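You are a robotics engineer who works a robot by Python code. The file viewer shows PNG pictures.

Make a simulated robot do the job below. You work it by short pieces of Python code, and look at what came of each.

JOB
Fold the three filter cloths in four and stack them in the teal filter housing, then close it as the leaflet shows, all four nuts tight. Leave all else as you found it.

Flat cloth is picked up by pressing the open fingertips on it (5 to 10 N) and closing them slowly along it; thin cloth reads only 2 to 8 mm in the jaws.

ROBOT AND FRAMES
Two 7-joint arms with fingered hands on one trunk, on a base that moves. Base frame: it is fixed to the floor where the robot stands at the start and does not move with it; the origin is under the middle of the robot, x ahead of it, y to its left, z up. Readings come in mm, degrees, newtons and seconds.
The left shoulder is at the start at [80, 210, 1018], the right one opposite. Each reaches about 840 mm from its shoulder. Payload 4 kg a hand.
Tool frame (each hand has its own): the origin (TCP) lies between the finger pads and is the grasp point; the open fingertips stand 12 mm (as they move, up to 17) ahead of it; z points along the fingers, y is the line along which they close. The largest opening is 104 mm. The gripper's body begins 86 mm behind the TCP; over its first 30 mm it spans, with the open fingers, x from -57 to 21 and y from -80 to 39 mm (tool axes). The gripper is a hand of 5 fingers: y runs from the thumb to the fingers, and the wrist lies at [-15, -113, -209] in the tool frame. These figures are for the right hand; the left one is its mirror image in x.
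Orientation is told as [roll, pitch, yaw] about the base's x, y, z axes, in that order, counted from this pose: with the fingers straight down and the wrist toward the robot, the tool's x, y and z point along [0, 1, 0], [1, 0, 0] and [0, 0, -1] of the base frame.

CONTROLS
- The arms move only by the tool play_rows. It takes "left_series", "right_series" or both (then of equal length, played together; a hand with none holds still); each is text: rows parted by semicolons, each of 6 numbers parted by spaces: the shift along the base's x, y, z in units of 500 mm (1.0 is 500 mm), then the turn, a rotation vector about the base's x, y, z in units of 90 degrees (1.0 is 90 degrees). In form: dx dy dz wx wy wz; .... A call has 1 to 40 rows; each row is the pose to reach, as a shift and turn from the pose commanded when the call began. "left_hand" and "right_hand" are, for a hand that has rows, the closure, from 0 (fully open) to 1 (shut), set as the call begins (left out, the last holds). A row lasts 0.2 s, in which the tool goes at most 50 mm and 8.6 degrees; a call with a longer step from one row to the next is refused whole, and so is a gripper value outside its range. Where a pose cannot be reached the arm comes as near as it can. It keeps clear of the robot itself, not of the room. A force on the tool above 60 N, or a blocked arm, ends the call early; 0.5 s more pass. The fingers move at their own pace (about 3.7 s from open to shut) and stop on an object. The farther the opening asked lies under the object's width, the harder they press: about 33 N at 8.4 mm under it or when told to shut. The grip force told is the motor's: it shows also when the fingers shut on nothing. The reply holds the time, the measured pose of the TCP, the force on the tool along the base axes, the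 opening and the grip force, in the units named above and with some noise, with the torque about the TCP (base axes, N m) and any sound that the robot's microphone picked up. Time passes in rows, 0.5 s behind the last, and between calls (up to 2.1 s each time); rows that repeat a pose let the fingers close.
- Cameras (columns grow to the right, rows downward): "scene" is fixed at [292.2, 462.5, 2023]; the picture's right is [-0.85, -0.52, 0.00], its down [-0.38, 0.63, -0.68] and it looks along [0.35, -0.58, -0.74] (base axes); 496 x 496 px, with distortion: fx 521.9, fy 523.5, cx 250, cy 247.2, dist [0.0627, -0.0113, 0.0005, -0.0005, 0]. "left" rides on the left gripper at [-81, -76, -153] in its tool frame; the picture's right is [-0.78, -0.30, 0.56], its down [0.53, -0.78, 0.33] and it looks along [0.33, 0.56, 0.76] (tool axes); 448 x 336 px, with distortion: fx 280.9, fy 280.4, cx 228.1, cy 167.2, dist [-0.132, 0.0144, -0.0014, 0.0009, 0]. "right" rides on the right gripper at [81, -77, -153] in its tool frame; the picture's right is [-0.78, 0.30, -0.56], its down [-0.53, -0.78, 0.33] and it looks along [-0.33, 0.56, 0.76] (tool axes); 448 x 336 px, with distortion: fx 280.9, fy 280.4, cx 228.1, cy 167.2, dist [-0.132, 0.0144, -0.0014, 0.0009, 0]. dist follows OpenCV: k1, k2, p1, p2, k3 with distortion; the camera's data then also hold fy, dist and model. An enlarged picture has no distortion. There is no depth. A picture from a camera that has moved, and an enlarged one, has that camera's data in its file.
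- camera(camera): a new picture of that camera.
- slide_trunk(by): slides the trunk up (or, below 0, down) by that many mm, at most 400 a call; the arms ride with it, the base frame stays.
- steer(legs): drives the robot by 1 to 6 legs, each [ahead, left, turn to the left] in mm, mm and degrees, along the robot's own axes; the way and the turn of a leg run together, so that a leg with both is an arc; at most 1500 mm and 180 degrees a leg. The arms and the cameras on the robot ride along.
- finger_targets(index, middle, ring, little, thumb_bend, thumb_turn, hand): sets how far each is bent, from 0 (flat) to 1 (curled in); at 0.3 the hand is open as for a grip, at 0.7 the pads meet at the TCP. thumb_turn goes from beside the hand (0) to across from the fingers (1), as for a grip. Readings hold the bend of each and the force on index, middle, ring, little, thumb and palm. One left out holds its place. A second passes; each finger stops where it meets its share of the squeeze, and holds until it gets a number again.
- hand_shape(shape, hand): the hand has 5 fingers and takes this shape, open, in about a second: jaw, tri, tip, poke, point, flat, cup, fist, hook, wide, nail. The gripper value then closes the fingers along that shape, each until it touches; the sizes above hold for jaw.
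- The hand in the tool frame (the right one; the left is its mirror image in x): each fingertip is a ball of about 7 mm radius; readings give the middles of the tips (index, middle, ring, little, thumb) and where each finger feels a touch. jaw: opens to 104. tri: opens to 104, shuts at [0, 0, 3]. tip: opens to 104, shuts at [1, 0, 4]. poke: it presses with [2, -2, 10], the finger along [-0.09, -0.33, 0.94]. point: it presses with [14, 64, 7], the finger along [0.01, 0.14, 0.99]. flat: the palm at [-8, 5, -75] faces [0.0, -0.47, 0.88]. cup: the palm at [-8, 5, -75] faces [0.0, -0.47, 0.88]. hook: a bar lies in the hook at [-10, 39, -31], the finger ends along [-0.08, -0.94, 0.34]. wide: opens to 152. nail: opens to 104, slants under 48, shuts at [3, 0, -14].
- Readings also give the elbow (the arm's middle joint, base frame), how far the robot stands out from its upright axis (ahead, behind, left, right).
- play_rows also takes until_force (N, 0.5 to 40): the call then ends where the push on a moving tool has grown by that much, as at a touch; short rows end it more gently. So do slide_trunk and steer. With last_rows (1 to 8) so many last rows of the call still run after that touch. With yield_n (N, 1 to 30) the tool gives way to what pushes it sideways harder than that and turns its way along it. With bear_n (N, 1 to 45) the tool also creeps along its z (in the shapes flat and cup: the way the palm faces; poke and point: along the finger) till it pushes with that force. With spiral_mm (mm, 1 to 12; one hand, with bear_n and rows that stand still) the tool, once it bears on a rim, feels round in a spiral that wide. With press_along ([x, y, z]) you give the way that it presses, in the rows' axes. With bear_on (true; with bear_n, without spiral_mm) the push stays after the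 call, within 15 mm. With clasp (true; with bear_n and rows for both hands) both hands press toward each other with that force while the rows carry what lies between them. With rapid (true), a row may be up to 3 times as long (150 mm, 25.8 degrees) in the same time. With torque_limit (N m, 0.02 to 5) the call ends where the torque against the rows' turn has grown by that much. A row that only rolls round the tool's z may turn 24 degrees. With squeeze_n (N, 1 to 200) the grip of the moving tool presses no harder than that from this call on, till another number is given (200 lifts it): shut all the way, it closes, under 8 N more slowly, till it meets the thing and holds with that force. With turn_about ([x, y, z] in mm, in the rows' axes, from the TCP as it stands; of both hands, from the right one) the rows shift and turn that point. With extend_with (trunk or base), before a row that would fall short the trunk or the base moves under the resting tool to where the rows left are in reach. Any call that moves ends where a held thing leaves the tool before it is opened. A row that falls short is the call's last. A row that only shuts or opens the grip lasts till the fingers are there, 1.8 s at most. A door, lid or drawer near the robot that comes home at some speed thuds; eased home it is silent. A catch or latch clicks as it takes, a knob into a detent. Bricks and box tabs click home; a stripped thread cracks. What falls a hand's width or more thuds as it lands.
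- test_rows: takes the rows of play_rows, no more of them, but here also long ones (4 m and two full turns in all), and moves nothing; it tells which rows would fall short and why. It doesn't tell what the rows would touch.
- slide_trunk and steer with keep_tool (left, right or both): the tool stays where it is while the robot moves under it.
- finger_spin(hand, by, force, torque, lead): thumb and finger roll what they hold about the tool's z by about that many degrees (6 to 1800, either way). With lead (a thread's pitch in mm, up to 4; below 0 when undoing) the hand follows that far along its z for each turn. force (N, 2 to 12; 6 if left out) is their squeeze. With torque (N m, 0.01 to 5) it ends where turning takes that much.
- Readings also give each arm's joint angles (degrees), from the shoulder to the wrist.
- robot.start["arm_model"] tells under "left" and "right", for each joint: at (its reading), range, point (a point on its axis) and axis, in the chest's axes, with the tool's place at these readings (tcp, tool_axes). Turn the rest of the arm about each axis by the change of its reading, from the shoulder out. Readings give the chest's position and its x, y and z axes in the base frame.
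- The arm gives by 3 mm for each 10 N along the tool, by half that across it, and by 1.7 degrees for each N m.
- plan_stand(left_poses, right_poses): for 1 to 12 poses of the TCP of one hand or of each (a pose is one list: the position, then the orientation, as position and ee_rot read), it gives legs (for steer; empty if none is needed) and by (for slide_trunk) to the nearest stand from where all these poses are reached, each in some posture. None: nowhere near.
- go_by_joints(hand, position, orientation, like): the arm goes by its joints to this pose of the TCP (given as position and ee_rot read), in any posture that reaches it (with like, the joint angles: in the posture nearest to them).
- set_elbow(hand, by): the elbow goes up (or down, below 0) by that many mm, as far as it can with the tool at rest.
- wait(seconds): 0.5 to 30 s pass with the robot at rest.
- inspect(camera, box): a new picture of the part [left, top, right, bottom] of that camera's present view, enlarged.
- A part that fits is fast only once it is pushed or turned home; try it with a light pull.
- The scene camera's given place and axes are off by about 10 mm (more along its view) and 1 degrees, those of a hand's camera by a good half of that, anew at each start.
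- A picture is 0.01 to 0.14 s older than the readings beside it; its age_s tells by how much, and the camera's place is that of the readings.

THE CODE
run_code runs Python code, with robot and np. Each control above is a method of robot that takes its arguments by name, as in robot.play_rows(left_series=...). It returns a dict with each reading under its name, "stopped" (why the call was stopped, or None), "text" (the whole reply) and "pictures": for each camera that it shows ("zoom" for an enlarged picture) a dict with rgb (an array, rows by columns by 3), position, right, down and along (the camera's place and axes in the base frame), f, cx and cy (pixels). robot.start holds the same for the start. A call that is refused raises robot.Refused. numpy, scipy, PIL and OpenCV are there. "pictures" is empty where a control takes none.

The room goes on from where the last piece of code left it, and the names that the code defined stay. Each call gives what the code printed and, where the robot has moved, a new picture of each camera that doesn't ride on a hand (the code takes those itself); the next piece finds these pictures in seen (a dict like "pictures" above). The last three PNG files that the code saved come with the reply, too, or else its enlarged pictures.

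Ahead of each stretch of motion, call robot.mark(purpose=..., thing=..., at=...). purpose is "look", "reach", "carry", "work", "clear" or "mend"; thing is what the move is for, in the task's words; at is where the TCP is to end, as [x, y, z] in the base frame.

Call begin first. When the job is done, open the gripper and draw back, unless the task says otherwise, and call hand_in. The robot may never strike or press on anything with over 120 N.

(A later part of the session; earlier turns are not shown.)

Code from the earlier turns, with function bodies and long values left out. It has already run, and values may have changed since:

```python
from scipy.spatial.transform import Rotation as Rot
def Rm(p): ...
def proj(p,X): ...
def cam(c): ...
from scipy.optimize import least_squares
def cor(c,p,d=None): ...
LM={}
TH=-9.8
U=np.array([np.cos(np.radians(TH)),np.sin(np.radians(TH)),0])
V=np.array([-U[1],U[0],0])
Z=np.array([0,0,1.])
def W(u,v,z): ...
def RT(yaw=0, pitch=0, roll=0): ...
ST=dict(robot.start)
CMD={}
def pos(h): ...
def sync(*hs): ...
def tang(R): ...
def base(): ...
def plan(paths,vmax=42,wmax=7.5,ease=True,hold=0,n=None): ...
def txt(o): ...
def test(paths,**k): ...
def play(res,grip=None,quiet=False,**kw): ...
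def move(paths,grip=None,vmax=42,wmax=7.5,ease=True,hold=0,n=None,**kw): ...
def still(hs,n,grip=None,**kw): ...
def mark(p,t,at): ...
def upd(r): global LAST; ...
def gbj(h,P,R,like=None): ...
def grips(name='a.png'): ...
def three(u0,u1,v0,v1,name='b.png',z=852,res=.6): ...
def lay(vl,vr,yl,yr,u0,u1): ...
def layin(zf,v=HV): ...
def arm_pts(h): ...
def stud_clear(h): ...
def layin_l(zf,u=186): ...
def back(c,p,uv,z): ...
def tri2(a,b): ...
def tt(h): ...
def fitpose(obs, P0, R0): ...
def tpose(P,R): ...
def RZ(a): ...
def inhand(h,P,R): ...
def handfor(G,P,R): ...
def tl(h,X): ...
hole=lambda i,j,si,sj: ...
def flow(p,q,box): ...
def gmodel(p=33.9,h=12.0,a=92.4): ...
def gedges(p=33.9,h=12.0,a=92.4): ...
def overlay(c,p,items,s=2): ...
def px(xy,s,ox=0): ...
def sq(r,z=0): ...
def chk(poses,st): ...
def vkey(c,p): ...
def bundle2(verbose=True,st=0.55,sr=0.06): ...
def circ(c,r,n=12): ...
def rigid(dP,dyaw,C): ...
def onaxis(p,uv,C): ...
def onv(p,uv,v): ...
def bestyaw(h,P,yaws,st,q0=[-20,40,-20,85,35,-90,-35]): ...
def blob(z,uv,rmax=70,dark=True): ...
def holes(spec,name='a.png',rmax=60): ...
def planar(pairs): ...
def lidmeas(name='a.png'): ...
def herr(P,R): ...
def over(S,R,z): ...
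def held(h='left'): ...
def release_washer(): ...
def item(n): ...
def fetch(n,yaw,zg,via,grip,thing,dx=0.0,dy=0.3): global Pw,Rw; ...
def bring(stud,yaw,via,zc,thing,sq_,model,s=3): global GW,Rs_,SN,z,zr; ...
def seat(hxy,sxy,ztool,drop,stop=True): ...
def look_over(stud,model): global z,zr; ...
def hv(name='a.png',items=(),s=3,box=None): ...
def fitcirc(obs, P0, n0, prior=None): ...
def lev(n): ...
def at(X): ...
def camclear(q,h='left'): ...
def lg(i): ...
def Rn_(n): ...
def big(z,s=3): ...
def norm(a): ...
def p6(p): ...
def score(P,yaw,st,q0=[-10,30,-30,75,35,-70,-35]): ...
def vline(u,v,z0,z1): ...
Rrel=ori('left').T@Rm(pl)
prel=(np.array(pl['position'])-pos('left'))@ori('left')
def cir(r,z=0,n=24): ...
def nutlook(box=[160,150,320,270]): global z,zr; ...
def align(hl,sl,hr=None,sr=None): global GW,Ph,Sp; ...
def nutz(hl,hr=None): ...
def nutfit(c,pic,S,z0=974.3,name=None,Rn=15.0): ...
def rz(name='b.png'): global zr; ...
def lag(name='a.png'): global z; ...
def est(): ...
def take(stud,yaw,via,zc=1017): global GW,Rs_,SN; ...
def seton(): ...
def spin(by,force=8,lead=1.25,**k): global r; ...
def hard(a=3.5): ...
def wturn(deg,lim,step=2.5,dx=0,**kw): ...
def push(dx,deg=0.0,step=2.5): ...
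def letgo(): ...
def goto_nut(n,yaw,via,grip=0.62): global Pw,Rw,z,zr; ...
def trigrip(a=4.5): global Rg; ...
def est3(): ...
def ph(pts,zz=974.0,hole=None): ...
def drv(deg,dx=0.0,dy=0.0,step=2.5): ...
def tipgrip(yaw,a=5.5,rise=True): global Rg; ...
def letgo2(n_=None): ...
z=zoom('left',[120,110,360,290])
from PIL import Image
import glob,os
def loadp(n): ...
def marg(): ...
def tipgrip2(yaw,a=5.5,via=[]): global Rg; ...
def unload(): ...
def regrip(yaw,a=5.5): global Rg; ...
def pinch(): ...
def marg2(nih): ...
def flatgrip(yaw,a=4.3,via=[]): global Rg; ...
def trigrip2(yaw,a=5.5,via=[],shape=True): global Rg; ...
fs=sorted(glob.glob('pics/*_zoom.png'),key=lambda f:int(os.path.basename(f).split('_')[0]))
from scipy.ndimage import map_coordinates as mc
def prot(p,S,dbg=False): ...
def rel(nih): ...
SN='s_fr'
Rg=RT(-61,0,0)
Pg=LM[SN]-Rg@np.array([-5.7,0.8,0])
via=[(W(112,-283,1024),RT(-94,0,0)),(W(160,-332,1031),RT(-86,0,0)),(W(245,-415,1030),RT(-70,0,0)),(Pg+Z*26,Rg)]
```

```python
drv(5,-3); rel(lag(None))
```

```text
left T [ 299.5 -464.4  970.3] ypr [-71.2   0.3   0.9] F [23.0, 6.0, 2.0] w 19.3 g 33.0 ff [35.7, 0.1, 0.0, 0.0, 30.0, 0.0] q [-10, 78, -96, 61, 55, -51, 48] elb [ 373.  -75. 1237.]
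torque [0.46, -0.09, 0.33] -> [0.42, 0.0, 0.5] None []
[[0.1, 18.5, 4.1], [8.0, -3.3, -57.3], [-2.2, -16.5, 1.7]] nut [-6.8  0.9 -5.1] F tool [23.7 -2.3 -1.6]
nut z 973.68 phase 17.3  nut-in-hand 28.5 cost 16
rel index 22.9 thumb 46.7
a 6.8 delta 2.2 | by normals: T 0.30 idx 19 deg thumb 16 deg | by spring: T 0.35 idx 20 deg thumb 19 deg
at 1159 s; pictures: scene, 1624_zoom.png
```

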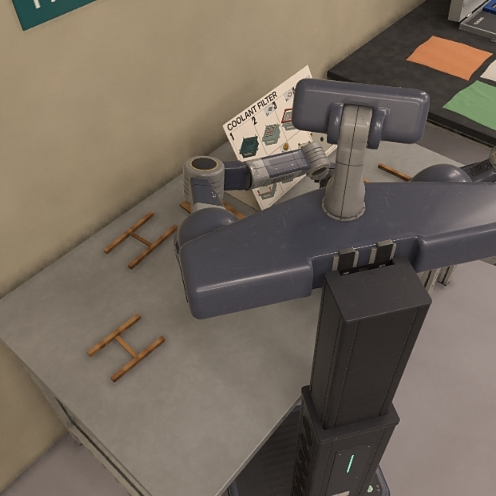

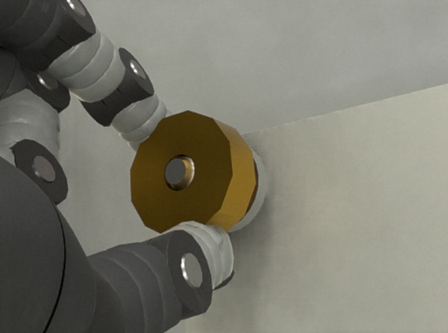

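```python
drv(0.01,-5); rel(lag(None))
```

```text
left T [ 299.  -464.5  970.3] ypr [-71.    0.3   1.2] F [27.2, 7.6, 3.0] w 19.3 g 33.0 ff [37.3, 0.1, 0.0, 0.1, 30.3, 0.1] q [-10, 78, -96, 61, 54, -51, 48] elb [ 371.  -77. 1237.]
torque [0.42, 0.0, 0.5] -> [0.39, 0.15, 0.56] None []
[[0.1, 18.5, 4.1], [8.0, -3.3, -57.3], [-2.2, -16.5, 1.7]] nut [-6.3  0.9 -5.1] F tool [28.1 -3.1 -2.4]
nut z 973.77 phase 16.7  nut-in-hand 27.7 cost 15
rel index 22.3 thumb 19.0
a 6.3 delta 2.2 | by normals: T 0.42 idx 27 deg thumb 18 deg | by spring: T 0.41 idx 27 deg thumb 18 deg
at 1160 s; pictures: scene, 1627_zoom.png
```

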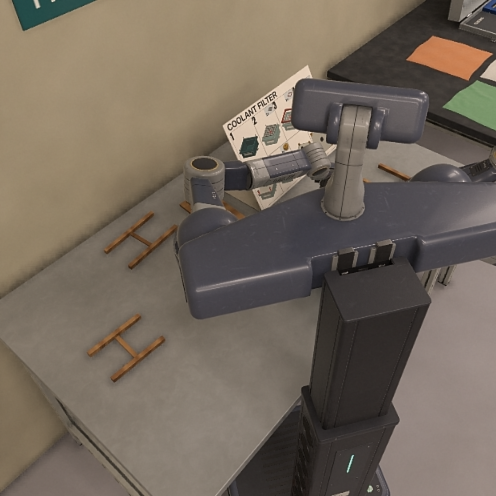

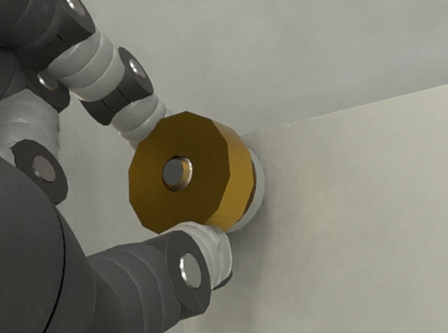

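```python
drv(0.01,-4.5); rel(lag(None))
```

```text
left T [ 298.3 -464.5  970.3] ypr [-70.6   0.3   1.4] F [31.1, 8.1, 2.8] w 19.6 g 33.3 ff [38.9, 0.0, 0.0, 0.0, 29.4, 0.0] q [-10, 79, -98, 61, 54, -51, 50] elb [ 370.  -79. 1241.]
torque [0.39, 0.15, 0.56] -> [0.48, 0.15, 0.64] None []
[[-0.1, 19.1, 4.3], [8.0, -3.3, -57.3], [-0.8, -15.9, 1.2]] nut [-5.6  1.1 -5.1] F tool [32.1 -2.8 -2. ]
nut z 973.88 phase 17.8  nut-in-hand 28.4 cost 13
rel index 18.6 thumb 45.8
a 5.6 delta 0.8 | by normals: T 0.59 idx 35 deg thumb 25 deg | by spring: T 0.47 idx 33 deg thumb 17 deg
at 1161 s; pictures: scene, 1630_zoom.png
```

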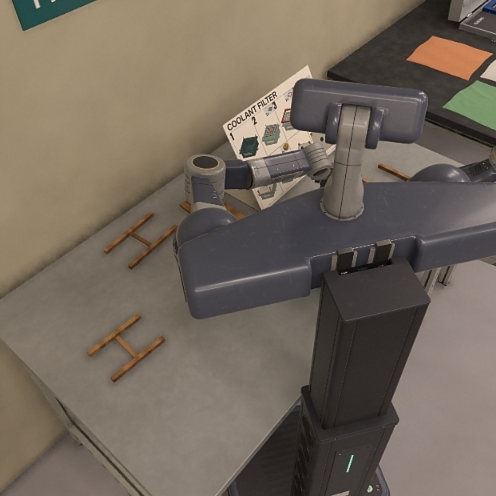

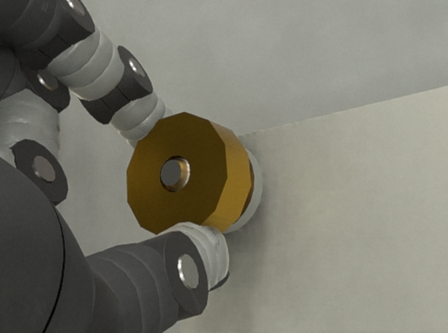

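```python
letgo2()
SN='s_nr'; sync('left')
Rg=RT(-101,0,0); Pg=LM[SN]-Rg@np.array([-6.5,0.8,0]); Pg[2]=970.8
mark('reach','nut',Pg)
move({'left':[(W(200,-467,1006),RT(-86,0,0)),(Pg+Z*26,Rg)]},grip=0.62,vmax=34)
flatgrip(-101,6.5); rel(lag(None))
```

```text
left T [ 293.3 -467.1  970.7] ypr [-73.1   0.5  -0.1] F [0.9, -4.0, 0.5] w 21.8 g 12.5 ff [13.9, 0.0, 0.1, 0.1, 11.8, 0.1] q [-9, 78, -97, 62, 57, -49, 46] elb [ 375.  -72. 1237.]
left T [ 294.2 -465.8  999.5] ypr [-72.9   0.5  -0. ] F [-0.1, -1.7, 0.0] w 40.4 g 0.1 ff [0.0, 0.1, 0.1, 0.0, 0.0, 0.0] q [-8, 81, -95, 64, 58, -52, 44] elb [ 380.  -69. 1249.]
nut z 973.76 phase 19.0  nut-in-hand 1.9 cost 4
left T [  92.  -469.   996.3] ypr [-1.008e+02 -2.000e-01  1.000e-01] F [0.9, -2.5, 0.6] w 38.7 g 0.1 ff [0.1, 0.0, 0.0, 0.0, 0.0, 0.1] q [-24, 81, -95, 66, 64, -49, 33] elb [ 317. -128. 1247.]
open 38.7 nut [-6.6  1.3 -4.8]
left T [  94.2 -469.3  970. ] ypr [-101.    -0.3    0.2] F [3.3, -3.1, -0.6] w 18.4 g 23.8 ff [21.2, 0.0, 0.1, 0.0, 20.6, 0.0] q [-25, 78, -96, 64, 62, -47, 33] elb [ 314. -126. 1232.]
nut z 973.45 phase 8.6  nut-in-hand 19.6 cost 13
a 9.2 delta 0.4 Fx 4 | T 0.07 | index flat 35 off -7 fric -24 | thumb flat 155 off -3 fric 26
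nut z 973.42 phase 9.2  nut-in-hand 20.2 cost 14
rel index 37.2 thumb 41.6
a 9.2 delta 0.4 | by normals: T -0.04 idx -25 deg thumb 20 deg | by spring: T 0.06 idx -17 deg thumb 29 deg
at 1170 s; pictures: scene, 1634_zoom.png, 1638_zoom.png, 1639_zoom.png
```

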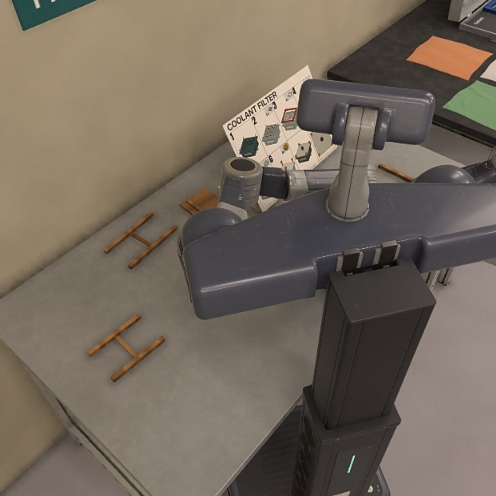

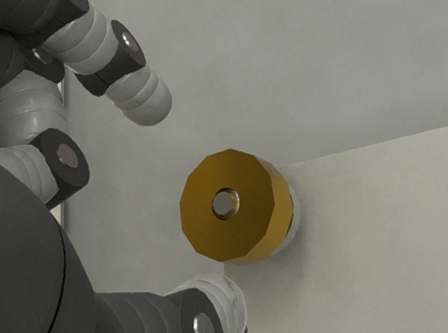

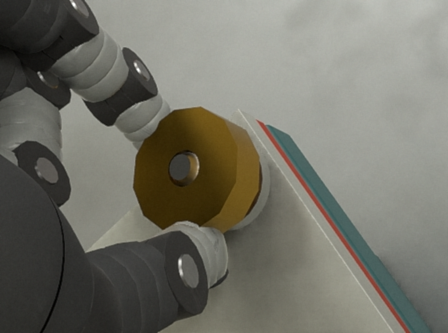

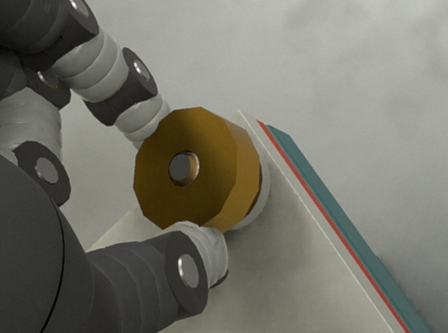

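```python
drv(4,-7); still(['left'],3,squeeze_n=200,quiet=True); rel(lag(None))
drv(3,-10); rel(lag(None))
```

```text
left T [  93.5 -469.4  969.9] ypr [-104.5   -0.     0.4] F [9.8, -5.3, 0.2] w 18.1 g 24.2 ff [24.6, 0.0, 0.0, 0.0, 21.9, 0.0] q [-25, 78, -96, 64, 64, -45, 28] elb [ 316. -126. 1232.]
torque [0.3, 0.09, 0.13] -> [0.37, 0.13, 0.06] None []
[[0.3, 17.7, 4.2], [8.9, -2.8, -57.8], [-0.8, -15.5, 2.6]] nut [-8.4  1.4 -5.5] F tool [11.1  0.8 -0.1]
nut z 973.22 phase 8.5  nut-in-hand 22.9 cost 13
rel index 36.5 thumb 43.1
a 8.6 delta 1.0 | by normals: T 0.02 idx -14 deg thumb 17 deg | by spring: T 0.15 idx -7 deg thumb 26 deg
left T [  92.7 -468.4  969.7] ypr [-106.6   -0.2    1. ] F [20.7, -7.2, 1.2] w 17.4 g 33.3 ff [33.5, 0.0, 0.1, 0.1, 29.5, 0.1] q [-25, 78, -95, 63, 65, -46, 25] elb [ 314. -126. 1232.]
torque [0.39, 0.14, 0.05] -> [0.02, 0.27, 0.35] None []
[[0.2, 18.5, 3.8], [9.4, -2.9, -58.7], [-0.0, -14.3, 2.3]] nut [-7.3  2.4 -5.7] F tool [21.8 -2.8 -0.8]
nut z 973.09 phase 6.3  nut-in-hand 22.9 cost 13
rel index 32.1 thumb 43.5
a 7.3 delta 0.0 | by normals: T 0.22 idx 9 deg thumb 18 deg | by spring: T 0.29 idx 11 deg thumb 24 deg
at 1172 s; pictures: scene, 1643_zoom.png, 1645_zoom.png
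```

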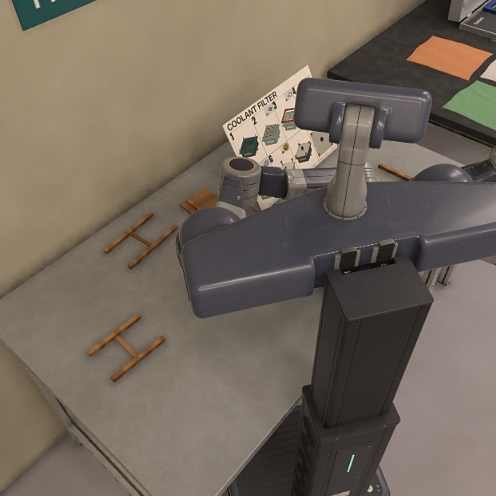

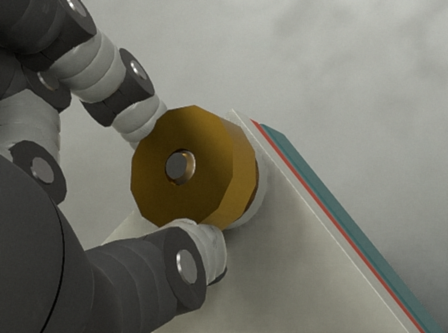

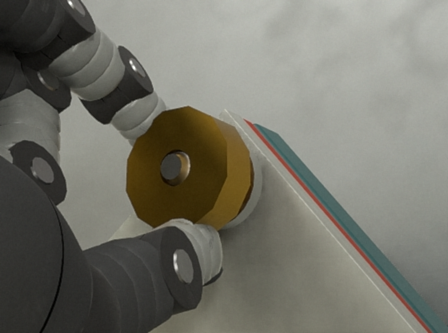

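```python
drv(4,-7); rel(lag(None))
```

```text
left T [  91.7 -467.8  969.7] ypr [-110.1   -0.2    1.3] F [26.6, -15.4, 0.2] w 18.0 g 32.6 ff [36.2, 0.0, 0.0, 0.0, 27.6, 0.0] q [-25, 77, -95, 63, 67, -45, 20] elb [ 316. -126. 1230.]
torque [0.02, 0.27, 0.35] -> [0.31, 0.36, 0.35] None []
[[0.7, 20.2, 3.9], [9.0, -2.7, -58.5], [0.8, -13.7, 2.4]] nut [-6.   3.1 -5.8] F tool [30.7  0.1  0.5]
nut z 973.01 phase 2.5  nut-in-hand 22.6 cost 11
rel index 28.8 thumb 45.4
a 6.0 delta -0.8 | by normals: T 0.32 idx 22 deg thumb 14 deg | by spring: T 0.40 idx 24 deg thumb 20 deg
at 1173 s; pictures: scene, 1648_zoom.png
```

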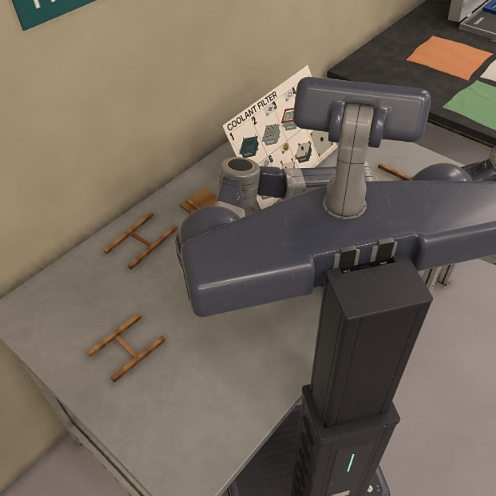

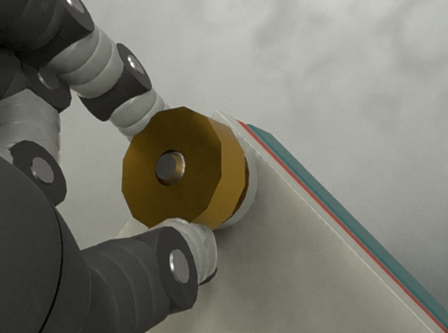

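```python
drv(6,0); rel(lag(None))
```

```text
left T [  92.1 -467.9  969.6] ypr [-1.16e+02 -1.00e-01  1.30e+00] F [25.7, -17.5, 1.6] w 18.3 g 33.1 ff [37.2, 0.0, 0.0, 0.0, 27.5, 0.1] q [-24, 77, -94, 62, 73, -44, 8] elb [ 317. -124. 1228.]
torque [0.31, 0.36, 0.35] -> [0.15, -0.08, 0.51] None []
[[0.8, 20.9, 3.6], [9.0, -2.7, -58.5], [0.8, -13.7, 2.4]] nut [-6.   3.7 -5.9] F tool [31.1 -0.8 -0.9]
nut z 972.70 phase 28.4  nut-in-hand 24.4 cost 11
rel index 27.2 thumb 44.3
a 6.0 delta -0.8 | by normals: T 0.39 idx 25 deg thumb 19 deg | by spring: T 0.40 idx 25 deg thumb 20 deg
at 1174 s; pictures: scene, 1651_zoom.png
```

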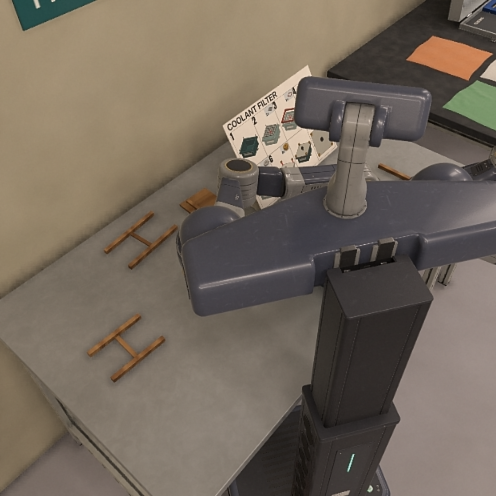

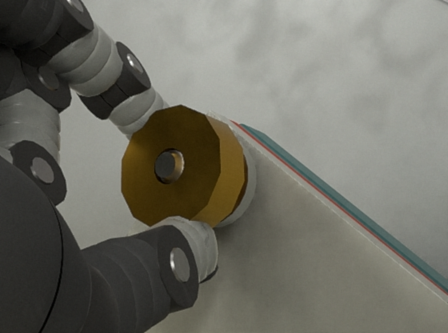

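```python
drv(6,0); rel(lag(None))
```

```text
left T [  93.3 -468.4  969.7] ypr [-121.8    0.2    1.3] F [26.1, -21.9, -0.5] w 18.6 g 32.8 ff [40.4, 0.0, 0.0, 0.0, 26.7, 0.0] q [-24, 76, -92, 60, 79, -44, -3] elb [ 319. -120. 1222.]
torque [0.15, -0.08, 0.51] -> [0.29, 0.36, 0.48] None []
[[0.8, 20.9, 3.6], [9.0, -2.7, -58.5], [-0.5, -12.9, 2.8]] nut [-6.9  4.6 -5.7] F tool [34.  -1.   1.3]
nut z 972.46 phase 28.9  nut-in-hand 0.7 cost 12
rel index 24.6 thumb 39.2
a 6.9 delta 0.5 | by normals: T 0.45 idx 26 deg thumb 23 deg | by spring: T 0.43 idx 26 deg thumb 21 deg
at 1175 s; pictures: scene, 1654_zoom.png
```

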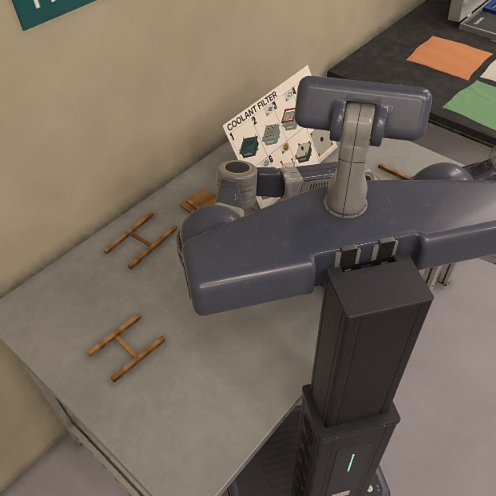

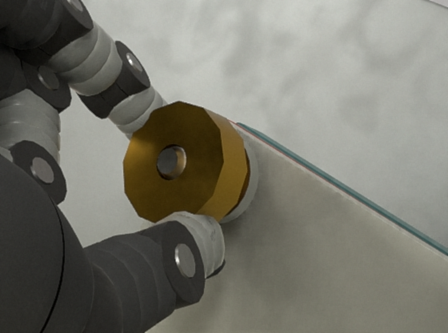

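```python
drv(0.01,-4); rel(lag(None))
```

```text
left T [  93.  -467.9  969.6] ypr [-121.7   -0.     1.4] F [29.1, -24.3, -0.3] w 18.9 g 32.7 ff [42.4, 0.0, 0.1, 0.0, 26.8, 0.0] q [-24, 76, -92, 60, 78, -44, -2] elb [ 318. -121. 1223.]
torque [0.29, 0.36, 0.48] -> [0.18, 0.2, 0.6] None []
[[1.3, 22.2, 4.1], [9.0, -2.7, -58.5], [-0.5, -12.9, 2.8]] nut [-6.3  4.9 -5.9] F tool [37.9 -1.1  1.2]
nut z 972.69 phase 28.5  nut-in-hand 0.2 cost 10
rel index 23.5 thumb 41.8
a 6.3 delta 0.5 | by normals: T 0.56 idx 32 deg thumb 25 deg | by spring: T 0.49 idx 31 deg thumb 19 deg
at 1176 s; pictures: scene, 1657_zoom.png
```

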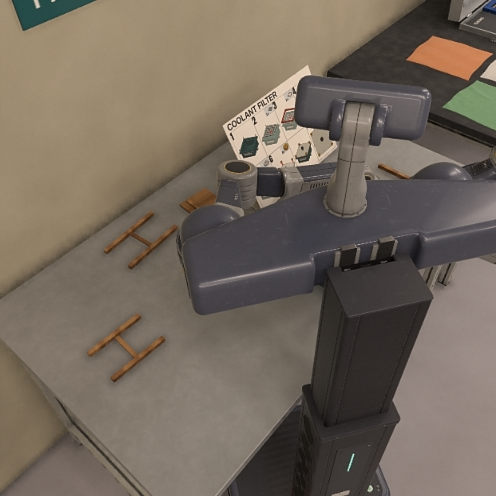

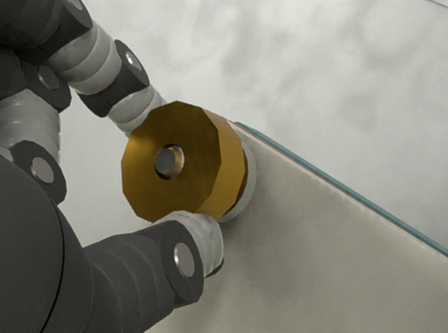

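```python
drv(0.01,-3); rel(lag(None))
```

```text
>> stopped in row 2 (left hand): the held thing left the tool; the commanded pose is now the measured one ['stopped in row 2 (left hand): the held thing left the tool; the commanded pose is now the measured one']
left T [  63.7 -453.3  970.7] ypr [-1.244e+02 -2.000e-01 -1.000e-01] F [-1.0, -0.4, -0.1] w 0.0 g 3.1 ff [0.1, 0.1, 0.0, 0.0, 0.0, 0.1] q [-24, 75, -91, 61, 80, -45, -4] elb [ 314. -123. 1219.]
torque [0.18, 0.2, 0.6] -> [0.49, 0.37, -0.12] stopped in row 2 (left hand): the held thing left the tool; the commanded pose is now the measured one []
[[-3.4, -3.9, 1.4], [8.7, -4.1, -47.7], [6.7, 2.7, -1.1]] nut [26.2  0.6 -4.7] F tool [-0.4  1.   0.1]
nut z 922.12 phase 4.9  nut-in-hand 9.3 cost 75
rel index 42.1 thumb 26.8
a -26.2 delta -6.7 | by normals: T 0.01 idx 87 deg thumb -90 deg | by spring: T 0.05 idx -75 deg thumb 90 deg
at 1177 s; pictures: scene, 1660_zoom.png
```

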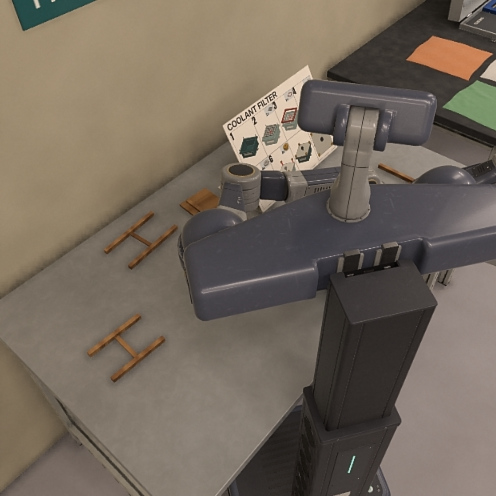

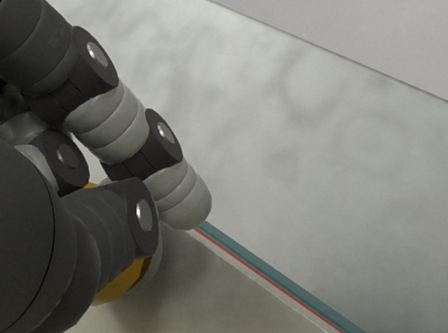

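```python
sync('left'); P0,R0=CMD['left']
R1=RT(-105,0,0); P1=LM[SN]+U*4+V*8+Z*35
mark('clear','nut',P1)
move({'left':[(P0+Z*18,R0),(P1,R1)]},grip=0.62,vmax=16,wmax=8,squeeze_n=7)
lag(); print(prot(z,LM[SN]))
SN='s_fl'
Rg=RT(-51,0,0); Pg=LM[SN]-Rg@np.array([-6.5,0.8,0]); Pg[2]=970.8
via=[(W(135,-415,1030),RT(-93,0,0)),(W(235,-315,1030),RT(-65,0,0)),(Pg+Z*26,Rg)]
test({'left':via+[(Pg,Rg)]},vmax=34)
```

```text
left T [  89.8 -461.2 1010.1] ypr [-104.9   -0.     0. ] F [-0.2, -0.9, 0.4] w 41.7 g 0.1 ff [0.1, 0.0, 0.1, 0.1, 0.0, 0.1] q [-23, 81, -94, 68, 66, -50, 28] elb [ 325. -123. 1252.]
nut z 973.14 phase 29.8  nut-in-hand 14.7 cost 2
(np.float64(1.3910848244107787), np.float64(-0.022384951762726063), np.float64(0.05700009103943787), np.float64(3.0721412470900016), np.float64(29.8), 48, 36)
12 rows: every row is in reach
left fingertips at the last pose, as now bent (base frame): [[769.0, -412.0, 966.0], [761.0, -381.0, 1017.0], [774.0, -370.0, 1025.0], [783.0, -363.0, 1032.0], [742.0, -364.0, 967.0]]
at 1179 s; pictures: scene, a.png
```

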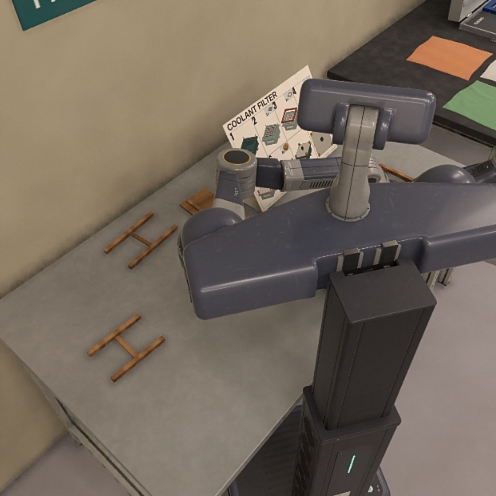

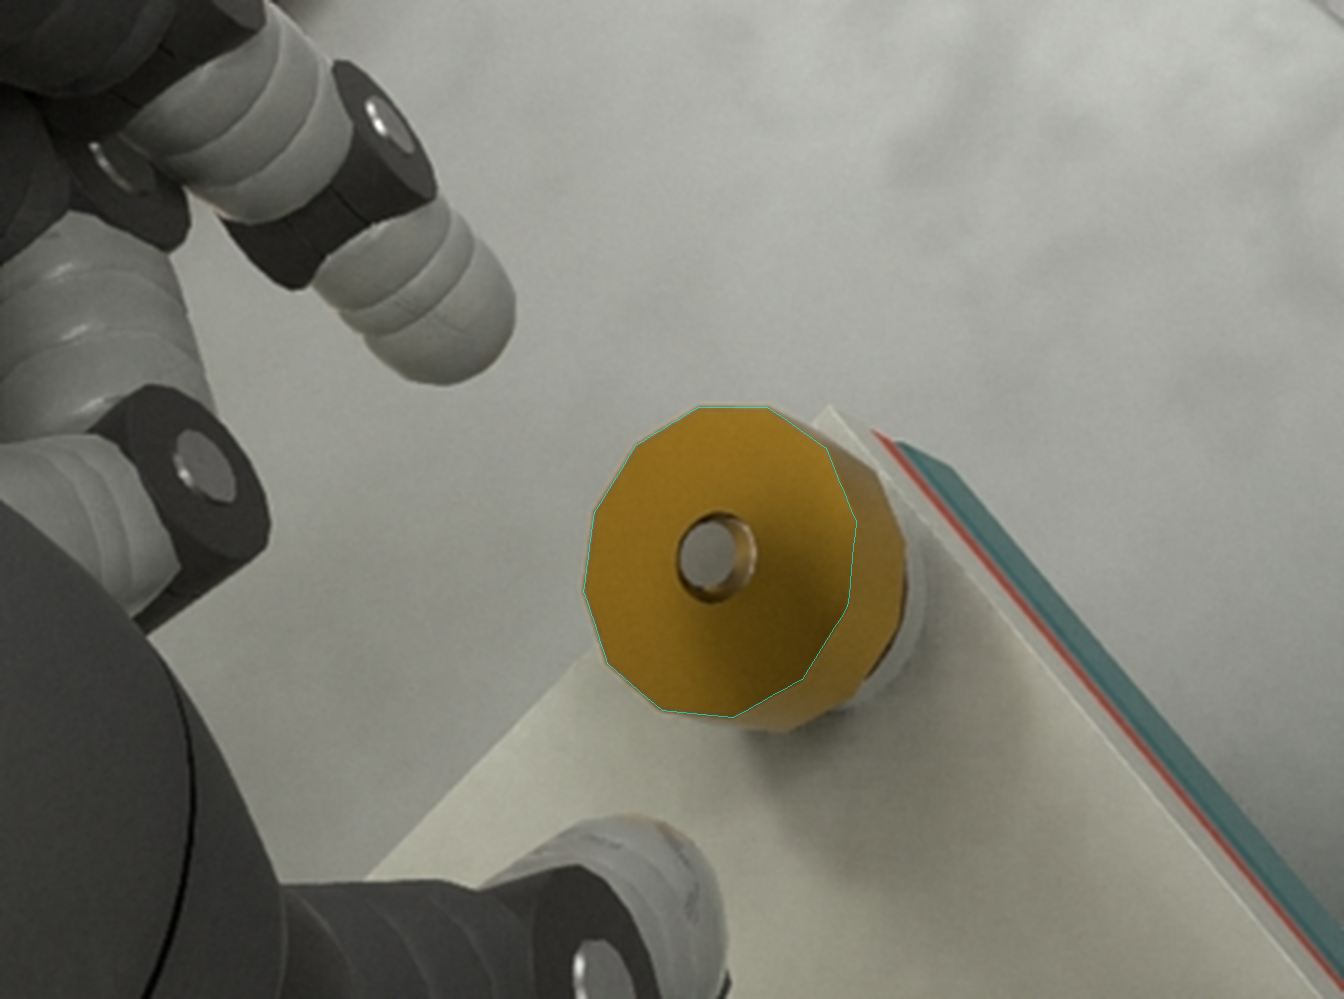

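```python
mark('reach','nut',Pg)
move({'left':via},grip=0.62,vmax=34); lag(None)
flatgrip(-51,6.5); rel(lag(None))
```

```text
left T [ 297.7 -254.3  996.7] ypr [-50.9   0.1   0.1] F [1.1, -1.5, 0.9] w 41.9 g 0.1 ff [0.0, 0.0, 0.0, 0.1, 0.0, 0.1] q [20, 80, -104, 113, 38, -76, 87] elb [ 440.   62. 1250.]
nut z 974.51 phase 26.5  nut-in-hand 17.4 cost 5
open 41.9 nut [-7.5 -0.  -4.2]
>> stopped in row 6 (left hand): the held thing left the tool; the commanded pose is now the measured one ['stopped in row 6 (left hand): the held thing left the tool; the commanded pose is now the measured one']
left T [ 309.1 -256.6  971.4] ypr [-49.8   0.6   0.9] F [7.7, -6.6, -3.3] w 5.0 g 24.3 ff [0.2, 0.0, 0.1, 0.0, 0.0, 0.0] q [20, 78, -108, 110, 33, -74, 88] elb [ 438.   62. 1240.]
nut z 974.30 phase 26.8  nut-in-hand 16.6 cost 22
a 14.6 delta -5.8 Fx 3 | T -0.04 | index flat 32 off 7 fric -40 | thumb flat 62 off -13 fric 90
nut z 974.29 phase 27.9  nut-in-hand 17.7 cost 22
rel index 20.9 thumb 30.9
a 14.6 delta -5.8 | by normals: T -0.06 idx 90 deg thumb -90 deg | by spring: T -0.05 idx -49 deg thumb 90 deg
at 1186 s; pictures: scene, 1667_zoom.png, 1670_zoom.png, 1671_zoom.png
```

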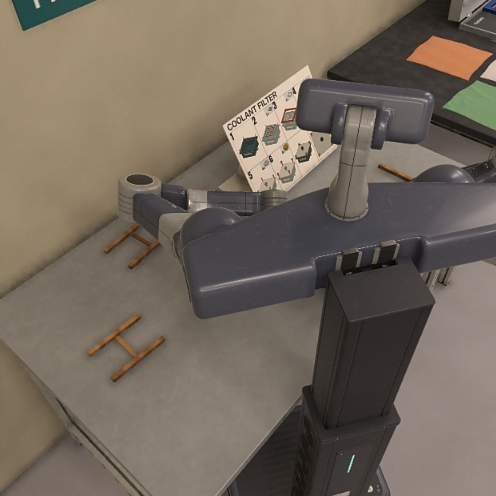

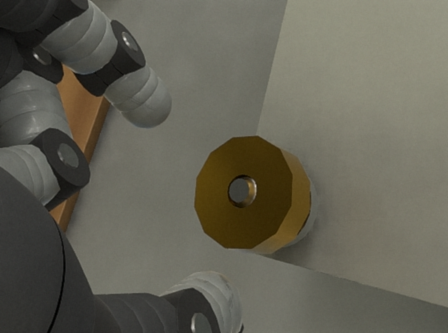

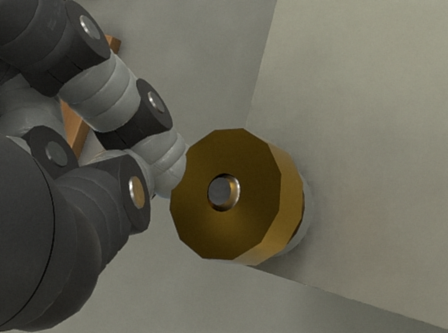

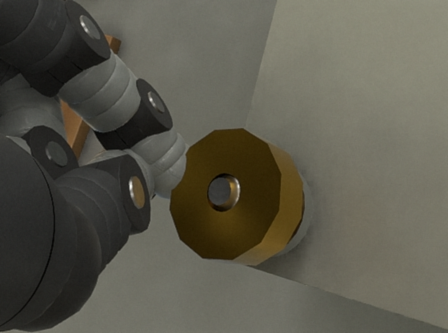

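```python
sync('left'); P0,R0=CMD['left']
Rg=RT(-55,0,0); Pg=LM[SN]-Rg@np.array([-5.3,0.6,0]); Pg[2]=970.8
mark('mend','nut',Pg)
d=np.concatenate([Pg-P0,Rot.from_matrix(Rg@R0.T).as_rotvec(degrees=True)])
play({'left':np.array([d*t for t in (0,0,0,0,0,0.3,0.7,1,1)])},grip=0.63,squeeze_n=7,quiet=True); print(ST['left_gripper_width'],tl('left',LM[SN]),ST['stopped'])
sync('left')
if np.linalg.norm(pos('left')-Pg)>1.2: move({'left':[(Pg,Rg)]},n=1,ease=False,hold=1,quiet=True); print(tl('left',LM[SN]))
lag(None)
```

```text
39.1 [-2.3  4.3 -4.7] None
[-5.5  0.8 -4.2]
nut z 974.22 phase 27.2  nut-in-hand 22.3 cost 6
at 1191 s; pictures: scene, 1675_zoom.png
```

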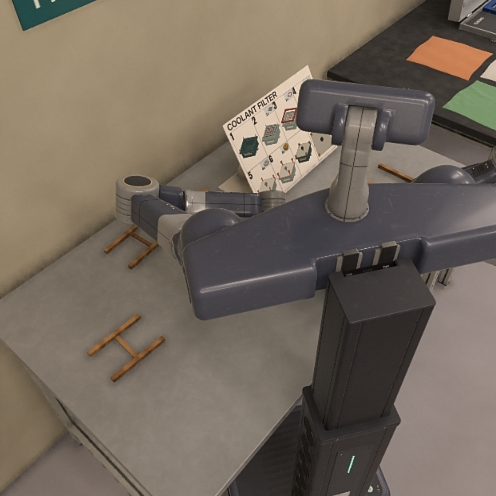

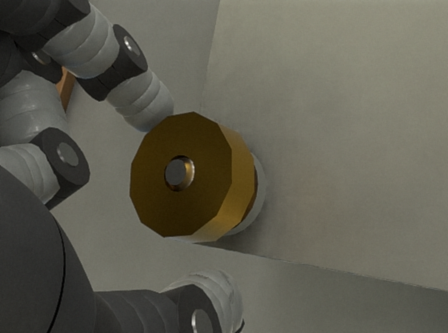

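```python
mark('work','nut',Pg)
still(['left'],6,grip=1.0,squeeze_n=24); rel(lag(None))
```

```text
left T [ 304.9 -250.1  970.5] ypr [-54.4  -0.1   0.8] F [12.4, 5.3, 1.5] w 12.3 g 23.7 ff [18.1, 0.0, 0.1, 0.0, 17.6, 0.0] q [22, 78, -109, 111, 34, -71, 84] elb [ 440.   70. 1241.]
nut z 973.97 phase 28.2  nut-in-hand 22.6 cost 31
rel index 31.4 thumb 33.8
a 15.6 delta -1.3 | by normals: T 0.01 idx -41 deg thumb 44 deg | by spring: T 0.13 idx -36 deg thumb 61 deg
at 1193 s; pictures: scene, 1678_zoom.png
```

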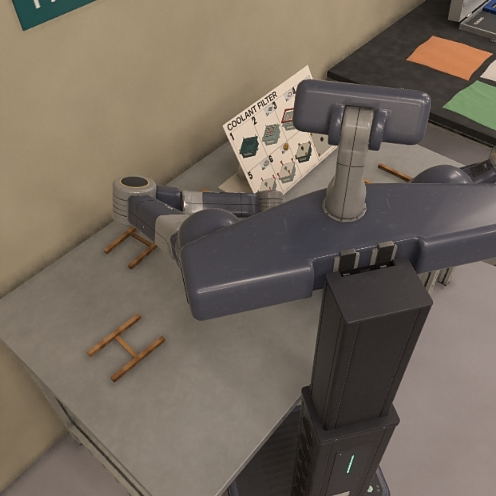

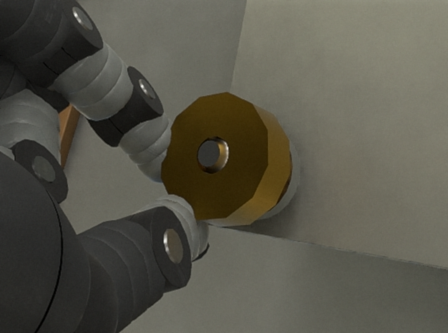

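```python
P0,R0=CMD['left']
Rg=RT(-66,0,0); Pg=LM[SN]-Rg@np.array([-4.8,0.6,0]); Pg[2]=970.8
mark('mend','nut',Pg)
d=np.concatenate([Pg-P0,Rot.from_matrix(Rg@R0.T).as_rotvec(degrees=True)])
play({'left':np.array([d*t for t in (0,0,0,0.35,0.7,1,1)])},grip=0.65,squeeze_n=7,quiet=True); print(ST['left_gripper_width'],tl('left',LM[SN]),ST['stopped'])
sync('left')
if np.linalg.norm(pos('left')-Pg)>1.2: move({'left':[(Pg,Rg)]},n=1,ease=False,hold=1,quiet=True); print(tl('left',LM[SN]))
mark('work','nut',Pg)
still(['left'],6,grip=1.0,squeeze_n=24); rel(lag(None))
```

```text
35.4 [-4.7  1.2 -4.2] None
left T [ 299.4 -256.7  971.2] ypr [-65.8  -0.1   0.5] F [4.7, -3.8, 0.2] w 15.8 g 23.9 ff [22.8, 0.0, 0.1, 0.1, 20.3, 0.1] q [25, 80, -110, 111, 37, -60, 72] elb [ 443.   85. 1250.]
nut z 973.78 phase 28.6  nut-in-hand 4.4 cost 11
rel index 18.8 thumb 47.4
a 7.7 delta -3.1 | by normals: T -0.06 idx -29 deg thumb 22 deg | by spring: T 0.01 idx -23 deg thumb 30 deg
at 1200 s; pictures: scene, 1682_zoom.png
```

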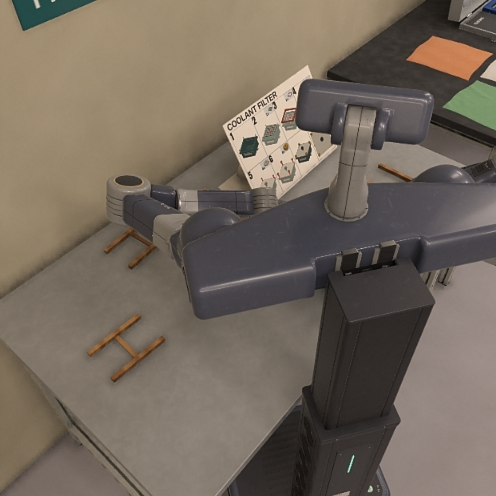

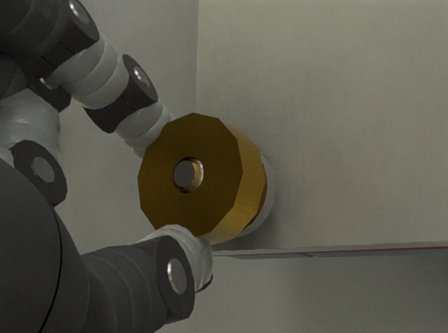

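```python
drv(10,-5); rel(lag(None))
drv(8,-4); still(['left'],3,squeeze_n=200,quiet=True); rel(lag(None))
```

```text
left T [ 300.9 -256.8  971.1] ypr [-75.3  -0.3   0.8] F [11.2, -0.8, 1.3] w 16.1 g 24.1 ff [23.0, 0.0, 0.0, 0.0, 22.5, 0.0] q [26, 83, -111, 110, 42, -51, 62] elb [ 446.   93. 1268.]
torque [0.43, 0.07, -0.01] -> [0.52, 0.08, 0.25] None []
[[-0.3, 16.5, 4.4], [9.5, -2.3, -59.5], [0.3, -15.2, 1.9]] nut [-9.1 -0.1 -4.4] F tool [11.1  1.7 -1.2]
nut z 973.72 phase 28.3  nut-in-hand 13.6 cost 13
rel index 44.3 thumb 44.5
a 9.1 delta -0.3 | by normals: T -0.03 idx -18 deg thumb 14 deg | by spring: T 0.15 idx -7 deg thumb 31 deg
left T [ 301.3 -257.2  971.1] ypr [-83.   -0.2   1. ] F [17.6, -1.8, 1.9] w 15.8 g 23.8 ff [25.3, 0.1, 0.0, 0.1, 21.0, 0.1] q [28, 86, -113, 109, 46, -44, 53] elb [ 448.   97. 1281.]
torque [0.52, 0.08, 0.25] -> [0.4, 0.04, 0.16] None []
[[-0.3, 16.5, 4.4], [9.5, -2.3, -59.5], [-3.2, -14.8, 2.6]] nut [-9.3  0.8 -4.5] F tool [17.7  0.9 -1.6]
nut z 973.34 phase 28.1  nut-in-hand 21.1 cost 15
rel index 40.2 thumb 47.2
a 9.6 delta 3.2 | by normals: T 0.05 idx -5 deg thumb 14 deg | by spring: T 0.24 idx 3 deg thumb 28 deg
at 1202 s; pictures: scene, 1685_zoom.png, 1688_zoom.png
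```

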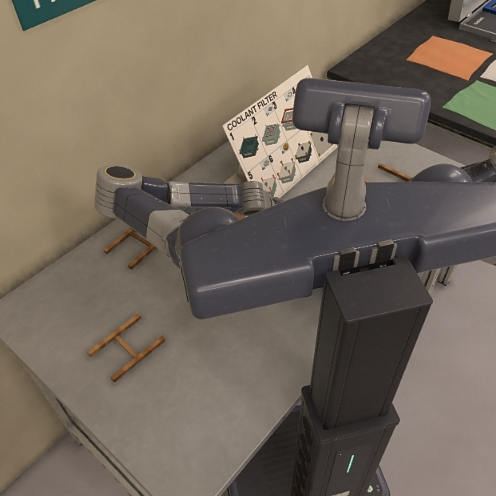

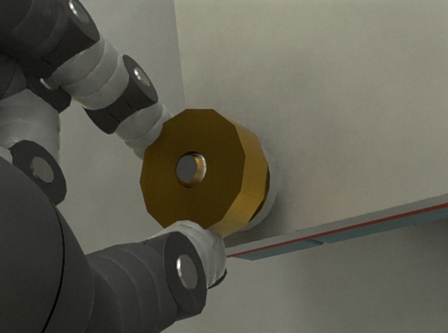

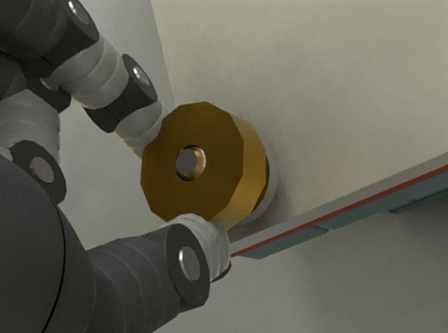

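```python
drv(5,-7); rel(lag(None))
```

```text
left T [ 301.1 -256.   970.8] ypr [-87.4  -0.4   1.4] F [25.7, -2.7, 2.8] w 15.4 g 32.9 ff [36.3, 0.1, 0.0, 0.0, 28.1, 0.0] q [27, 88, -114, 108, 50, -40, 49] elb [ 448.   95. 1293.]
torque [0.43, 0.08, 0.11] -> [0.27, 0.02, 0.28] None []
[[0.2, 18.0, 3.9], [9.5, -2.3, -59.5], [-2.0, -14.2, 1.9]] nut [-9.1  2.7 -4.8] F tool [25.9 -0.6 -2.2]
nut z 973.19 phase 28.1  nut-in-hand 25.5 cost 17
rel index 35.8 thumb 41.7
a 9.1 delta 2.0 | by normals: T 0.19 idx 7 deg thumb 17 deg | by spring: T 0.32 idx 11 deg thumb 27 deg
at 1203 s; pictures: scene, 1691_zoom.png
```

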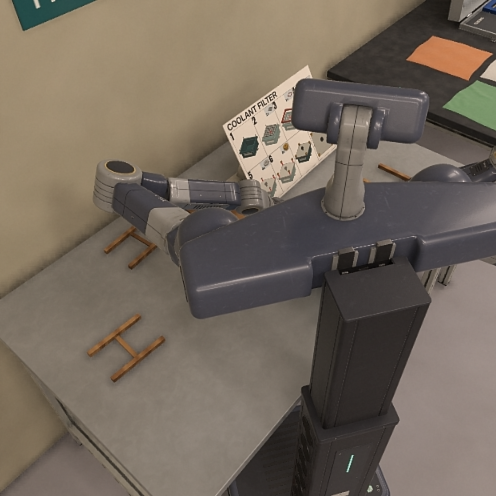

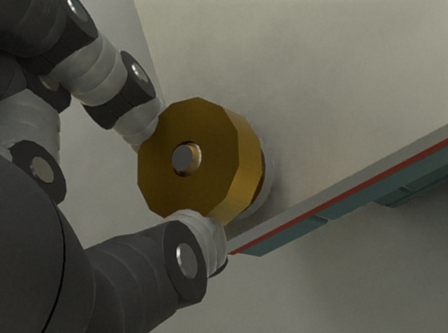

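```python
drv(4,-7); rel(lag(None))
```

```text
left T [ 299.7 -255.5  970.4] ypr [-90.9  -0.2   2.2] F [32.7, -5.5, 3.0] w 16.3 g 33.0 ff [39.9, 0.1, 0.1, 0.0, 27.8, 0.0] q [27, 89, -115, 108, 51, -38, 45] elb [ 448.   95. 1298.]
torque [0.27, 0.02, 0.28] -> [0.41, 0.03, 0.43] None []
[[0.7, 19.7, 4.9], [9.5, -2.3, -59.5], [-0.8, -13.6, 1.0]] nut [-7.5  3.7 -5.3] F tool [33.2 -0.7 -1.7]
nut z 973.18 phase 27.3  nut-in-hand 28.2 cost 15
rel index 28.9 thumb 40.6
a 7.5 delta 0.8 | by normals: T 0.35 idx 21 deg thumb 18 deg | by spring: T 0.42 idx 22 deg thumb 23 deg
at 1204 s; pictures: scene, 1694_zoom.png
```

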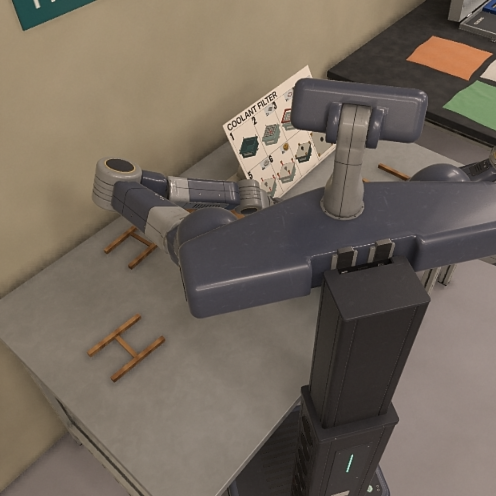

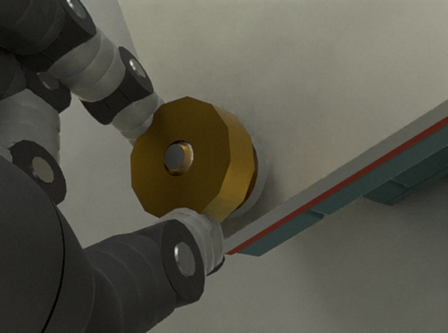

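```python
drv(2,-2.5); rel(lag(None))
```

```text
left T [ 298.7 -255.4  970.3] ypr [-92.5  -0.3   2. ] F [35.1, -6.9, 3.2] w 16.9 g 33.3 ff [40.6, 0.0, 0.0, 0.1, 28.2, 0.1] q [27, 90, -115, 108, 53, -36, 43] elb [ 447.   94. 1302.]
torque [0.41, 0.03, 0.43] -> [0.32, 0.17, 0.6] None []
[[1.1, 21.4, 6.1], [9.5, -2.3, -59.5], [-0.8, -13.6, 1.0]] nut [-6.3  4.  -5.3] F tool [35.9 -0.8 -1.9]
nut z 973.19 phase 27.0  nut-in-hand 29.5 cost 13
rel index 23.5 thumb 43.1
a 6.3 delta 0.8 | by normals: T 0.45 idx 28 deg thumb 18 deg | by spring: T 0.47 idx 29 deg thumb 19 deg
at 1204 s; pictures: scene, 1697_zoom.png
```

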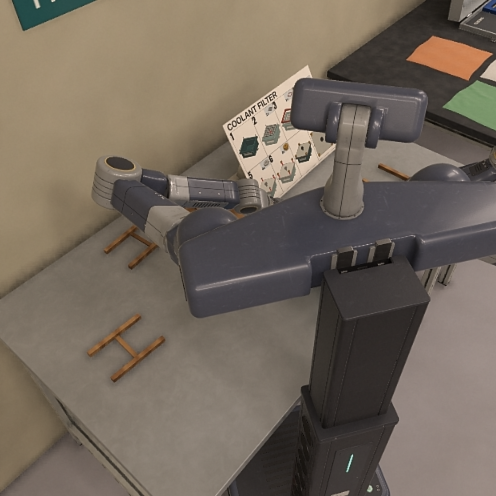

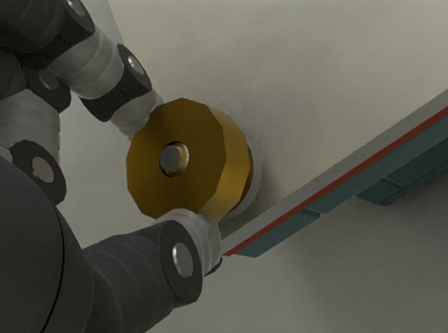

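```python
letgo2(); print(prot(z,LM[SN]))
sync('left'); sync('right'); P0,R0=CMD['left']; Pr,Rr=CMD['right']
Pe=W(215,-130,1135); Re=RT(-62,0,0)
pl=[(P0+Z*45+V*12,RT(-88,0,0)),(Pe,Re)]
pr_=[(Pr-U*15+Z*8,Rr),(Pr-U*45+Z*25,Rr)]
test({'left':pl,'right':pr_},vmax=34)
```

```text
left T [ 293.4 -258.1  971.4] ypr [-95.2  -0.1   0. ] F [-0.6, -6.8, -0.5] w 17.1 g 12.5 ff [17.0, 0.0, 0.0, 0.0, 12.5, 0.0] q [27, 92, -117, 106, 61, -30, 36] elb [ 447.   95. 1312.]
left T [ 295.2 -256.1  999.3] ypr [-95.1  -0.1   0. ] F [0.6, -2.3, -0.3] w 42.6 g 0.0 ff [0.0, 0.0, 0.1, 0.0, 0.1, 0.1] q [28, 96, -114, 108, 68, -31, 33] elb [ 445.  100. 1336.]
nut z 973.25 phase 27.6  nut-in-hand 2.7 cost 2
(np.float64(1.2693322071871747), np.float64(-0.004685318868057344), np.float64(0.05223175022025675), np.float64(3.1062127734850167), np.float64(27.6), 56, 36)
8 rows: right hand would fall short: row 3, 4, 5, 6, 7, 8 (row 3: joint 1, 6 at its end (1 is at the shoulder); short by 3.0 mm and 0.0 degrees; another posture of the arm reaches the last pose; with extend_with the robot looks for a place from which the rows are in reach)
left fingertips at the last pose, as now bent (base frame): [[704.0, -278.0, 1130.0], [702.0, -245.0, 1181.0], [717.0, -237.0, 1190.0], [726.0, -232.0, 1196.0], [687.0, -224.0, 1131.0]]
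right fingertips at the last pose, as now bent (base frame): [[329.0, -563.0, 1110.0], [337.0, -578.0, 1110.0], [346.0, -592.0, 1113.0], [356.0, -604.0, 1126.0], [285.0, -596.0, 1111.0]]
at 1209 s; pictures: scene, 1701_zoom.png
```

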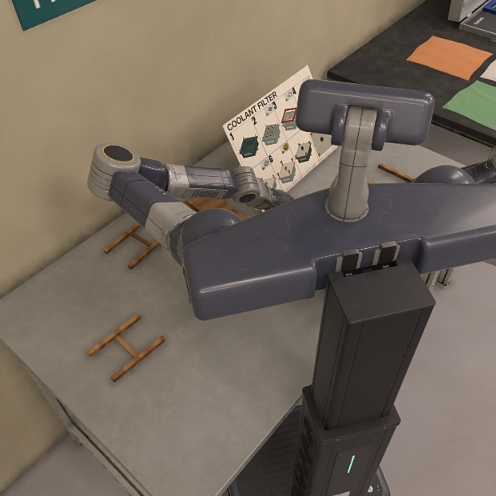

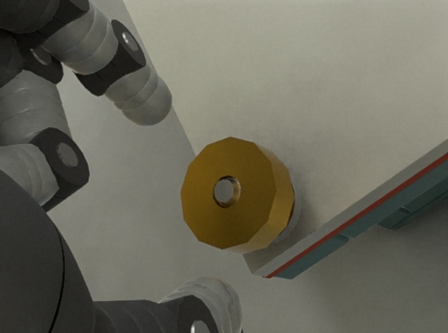

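```python
mark('clear','filter housing',Pe)
res=plan({'left':pl},34,7.5,True,3,None); res['right']=np.zeros_like(res['left'])
play(res,0.0,squeeze_n=200)
Image.fromarray(cam('left')['rgb']).resize((1344,1008),Image.BICUBIC).save('a.png')
Image.fromarray(cam('right')['rgb']).resize((1344,1008),Image.BICUBIC).save('b.png')
print(base())
```

```text
left T [ 214.8 -129.6 1134.8] ypr [-61.9  -0.1   0.1] F [1.8, -2.8, -0.3] w 92.8 g 0.0 ff [0.0, 0.1, 0.1, 0.0, 0.0, 0.1] q [31, 106, -74, 144, 75, -86, 89] elb [ 439.  119. 1369.]
right T [ -65.  -520.7 1089.4] ypr [40.1 -0.3  0. ] F [-2.3, -1.2, -1.2] w 97.6 g 0.1 ff [0.0, 0.0, 0.0, 0.1, 0.0, 0.1] q [107, 70, -69, 95, 110, -109, -80] elb [-321. -390. 1184.]
(array([-37. , -10.9]), -34.6, 1293.8)
at 1212 s; pictures: scene, a.png, b.png
```

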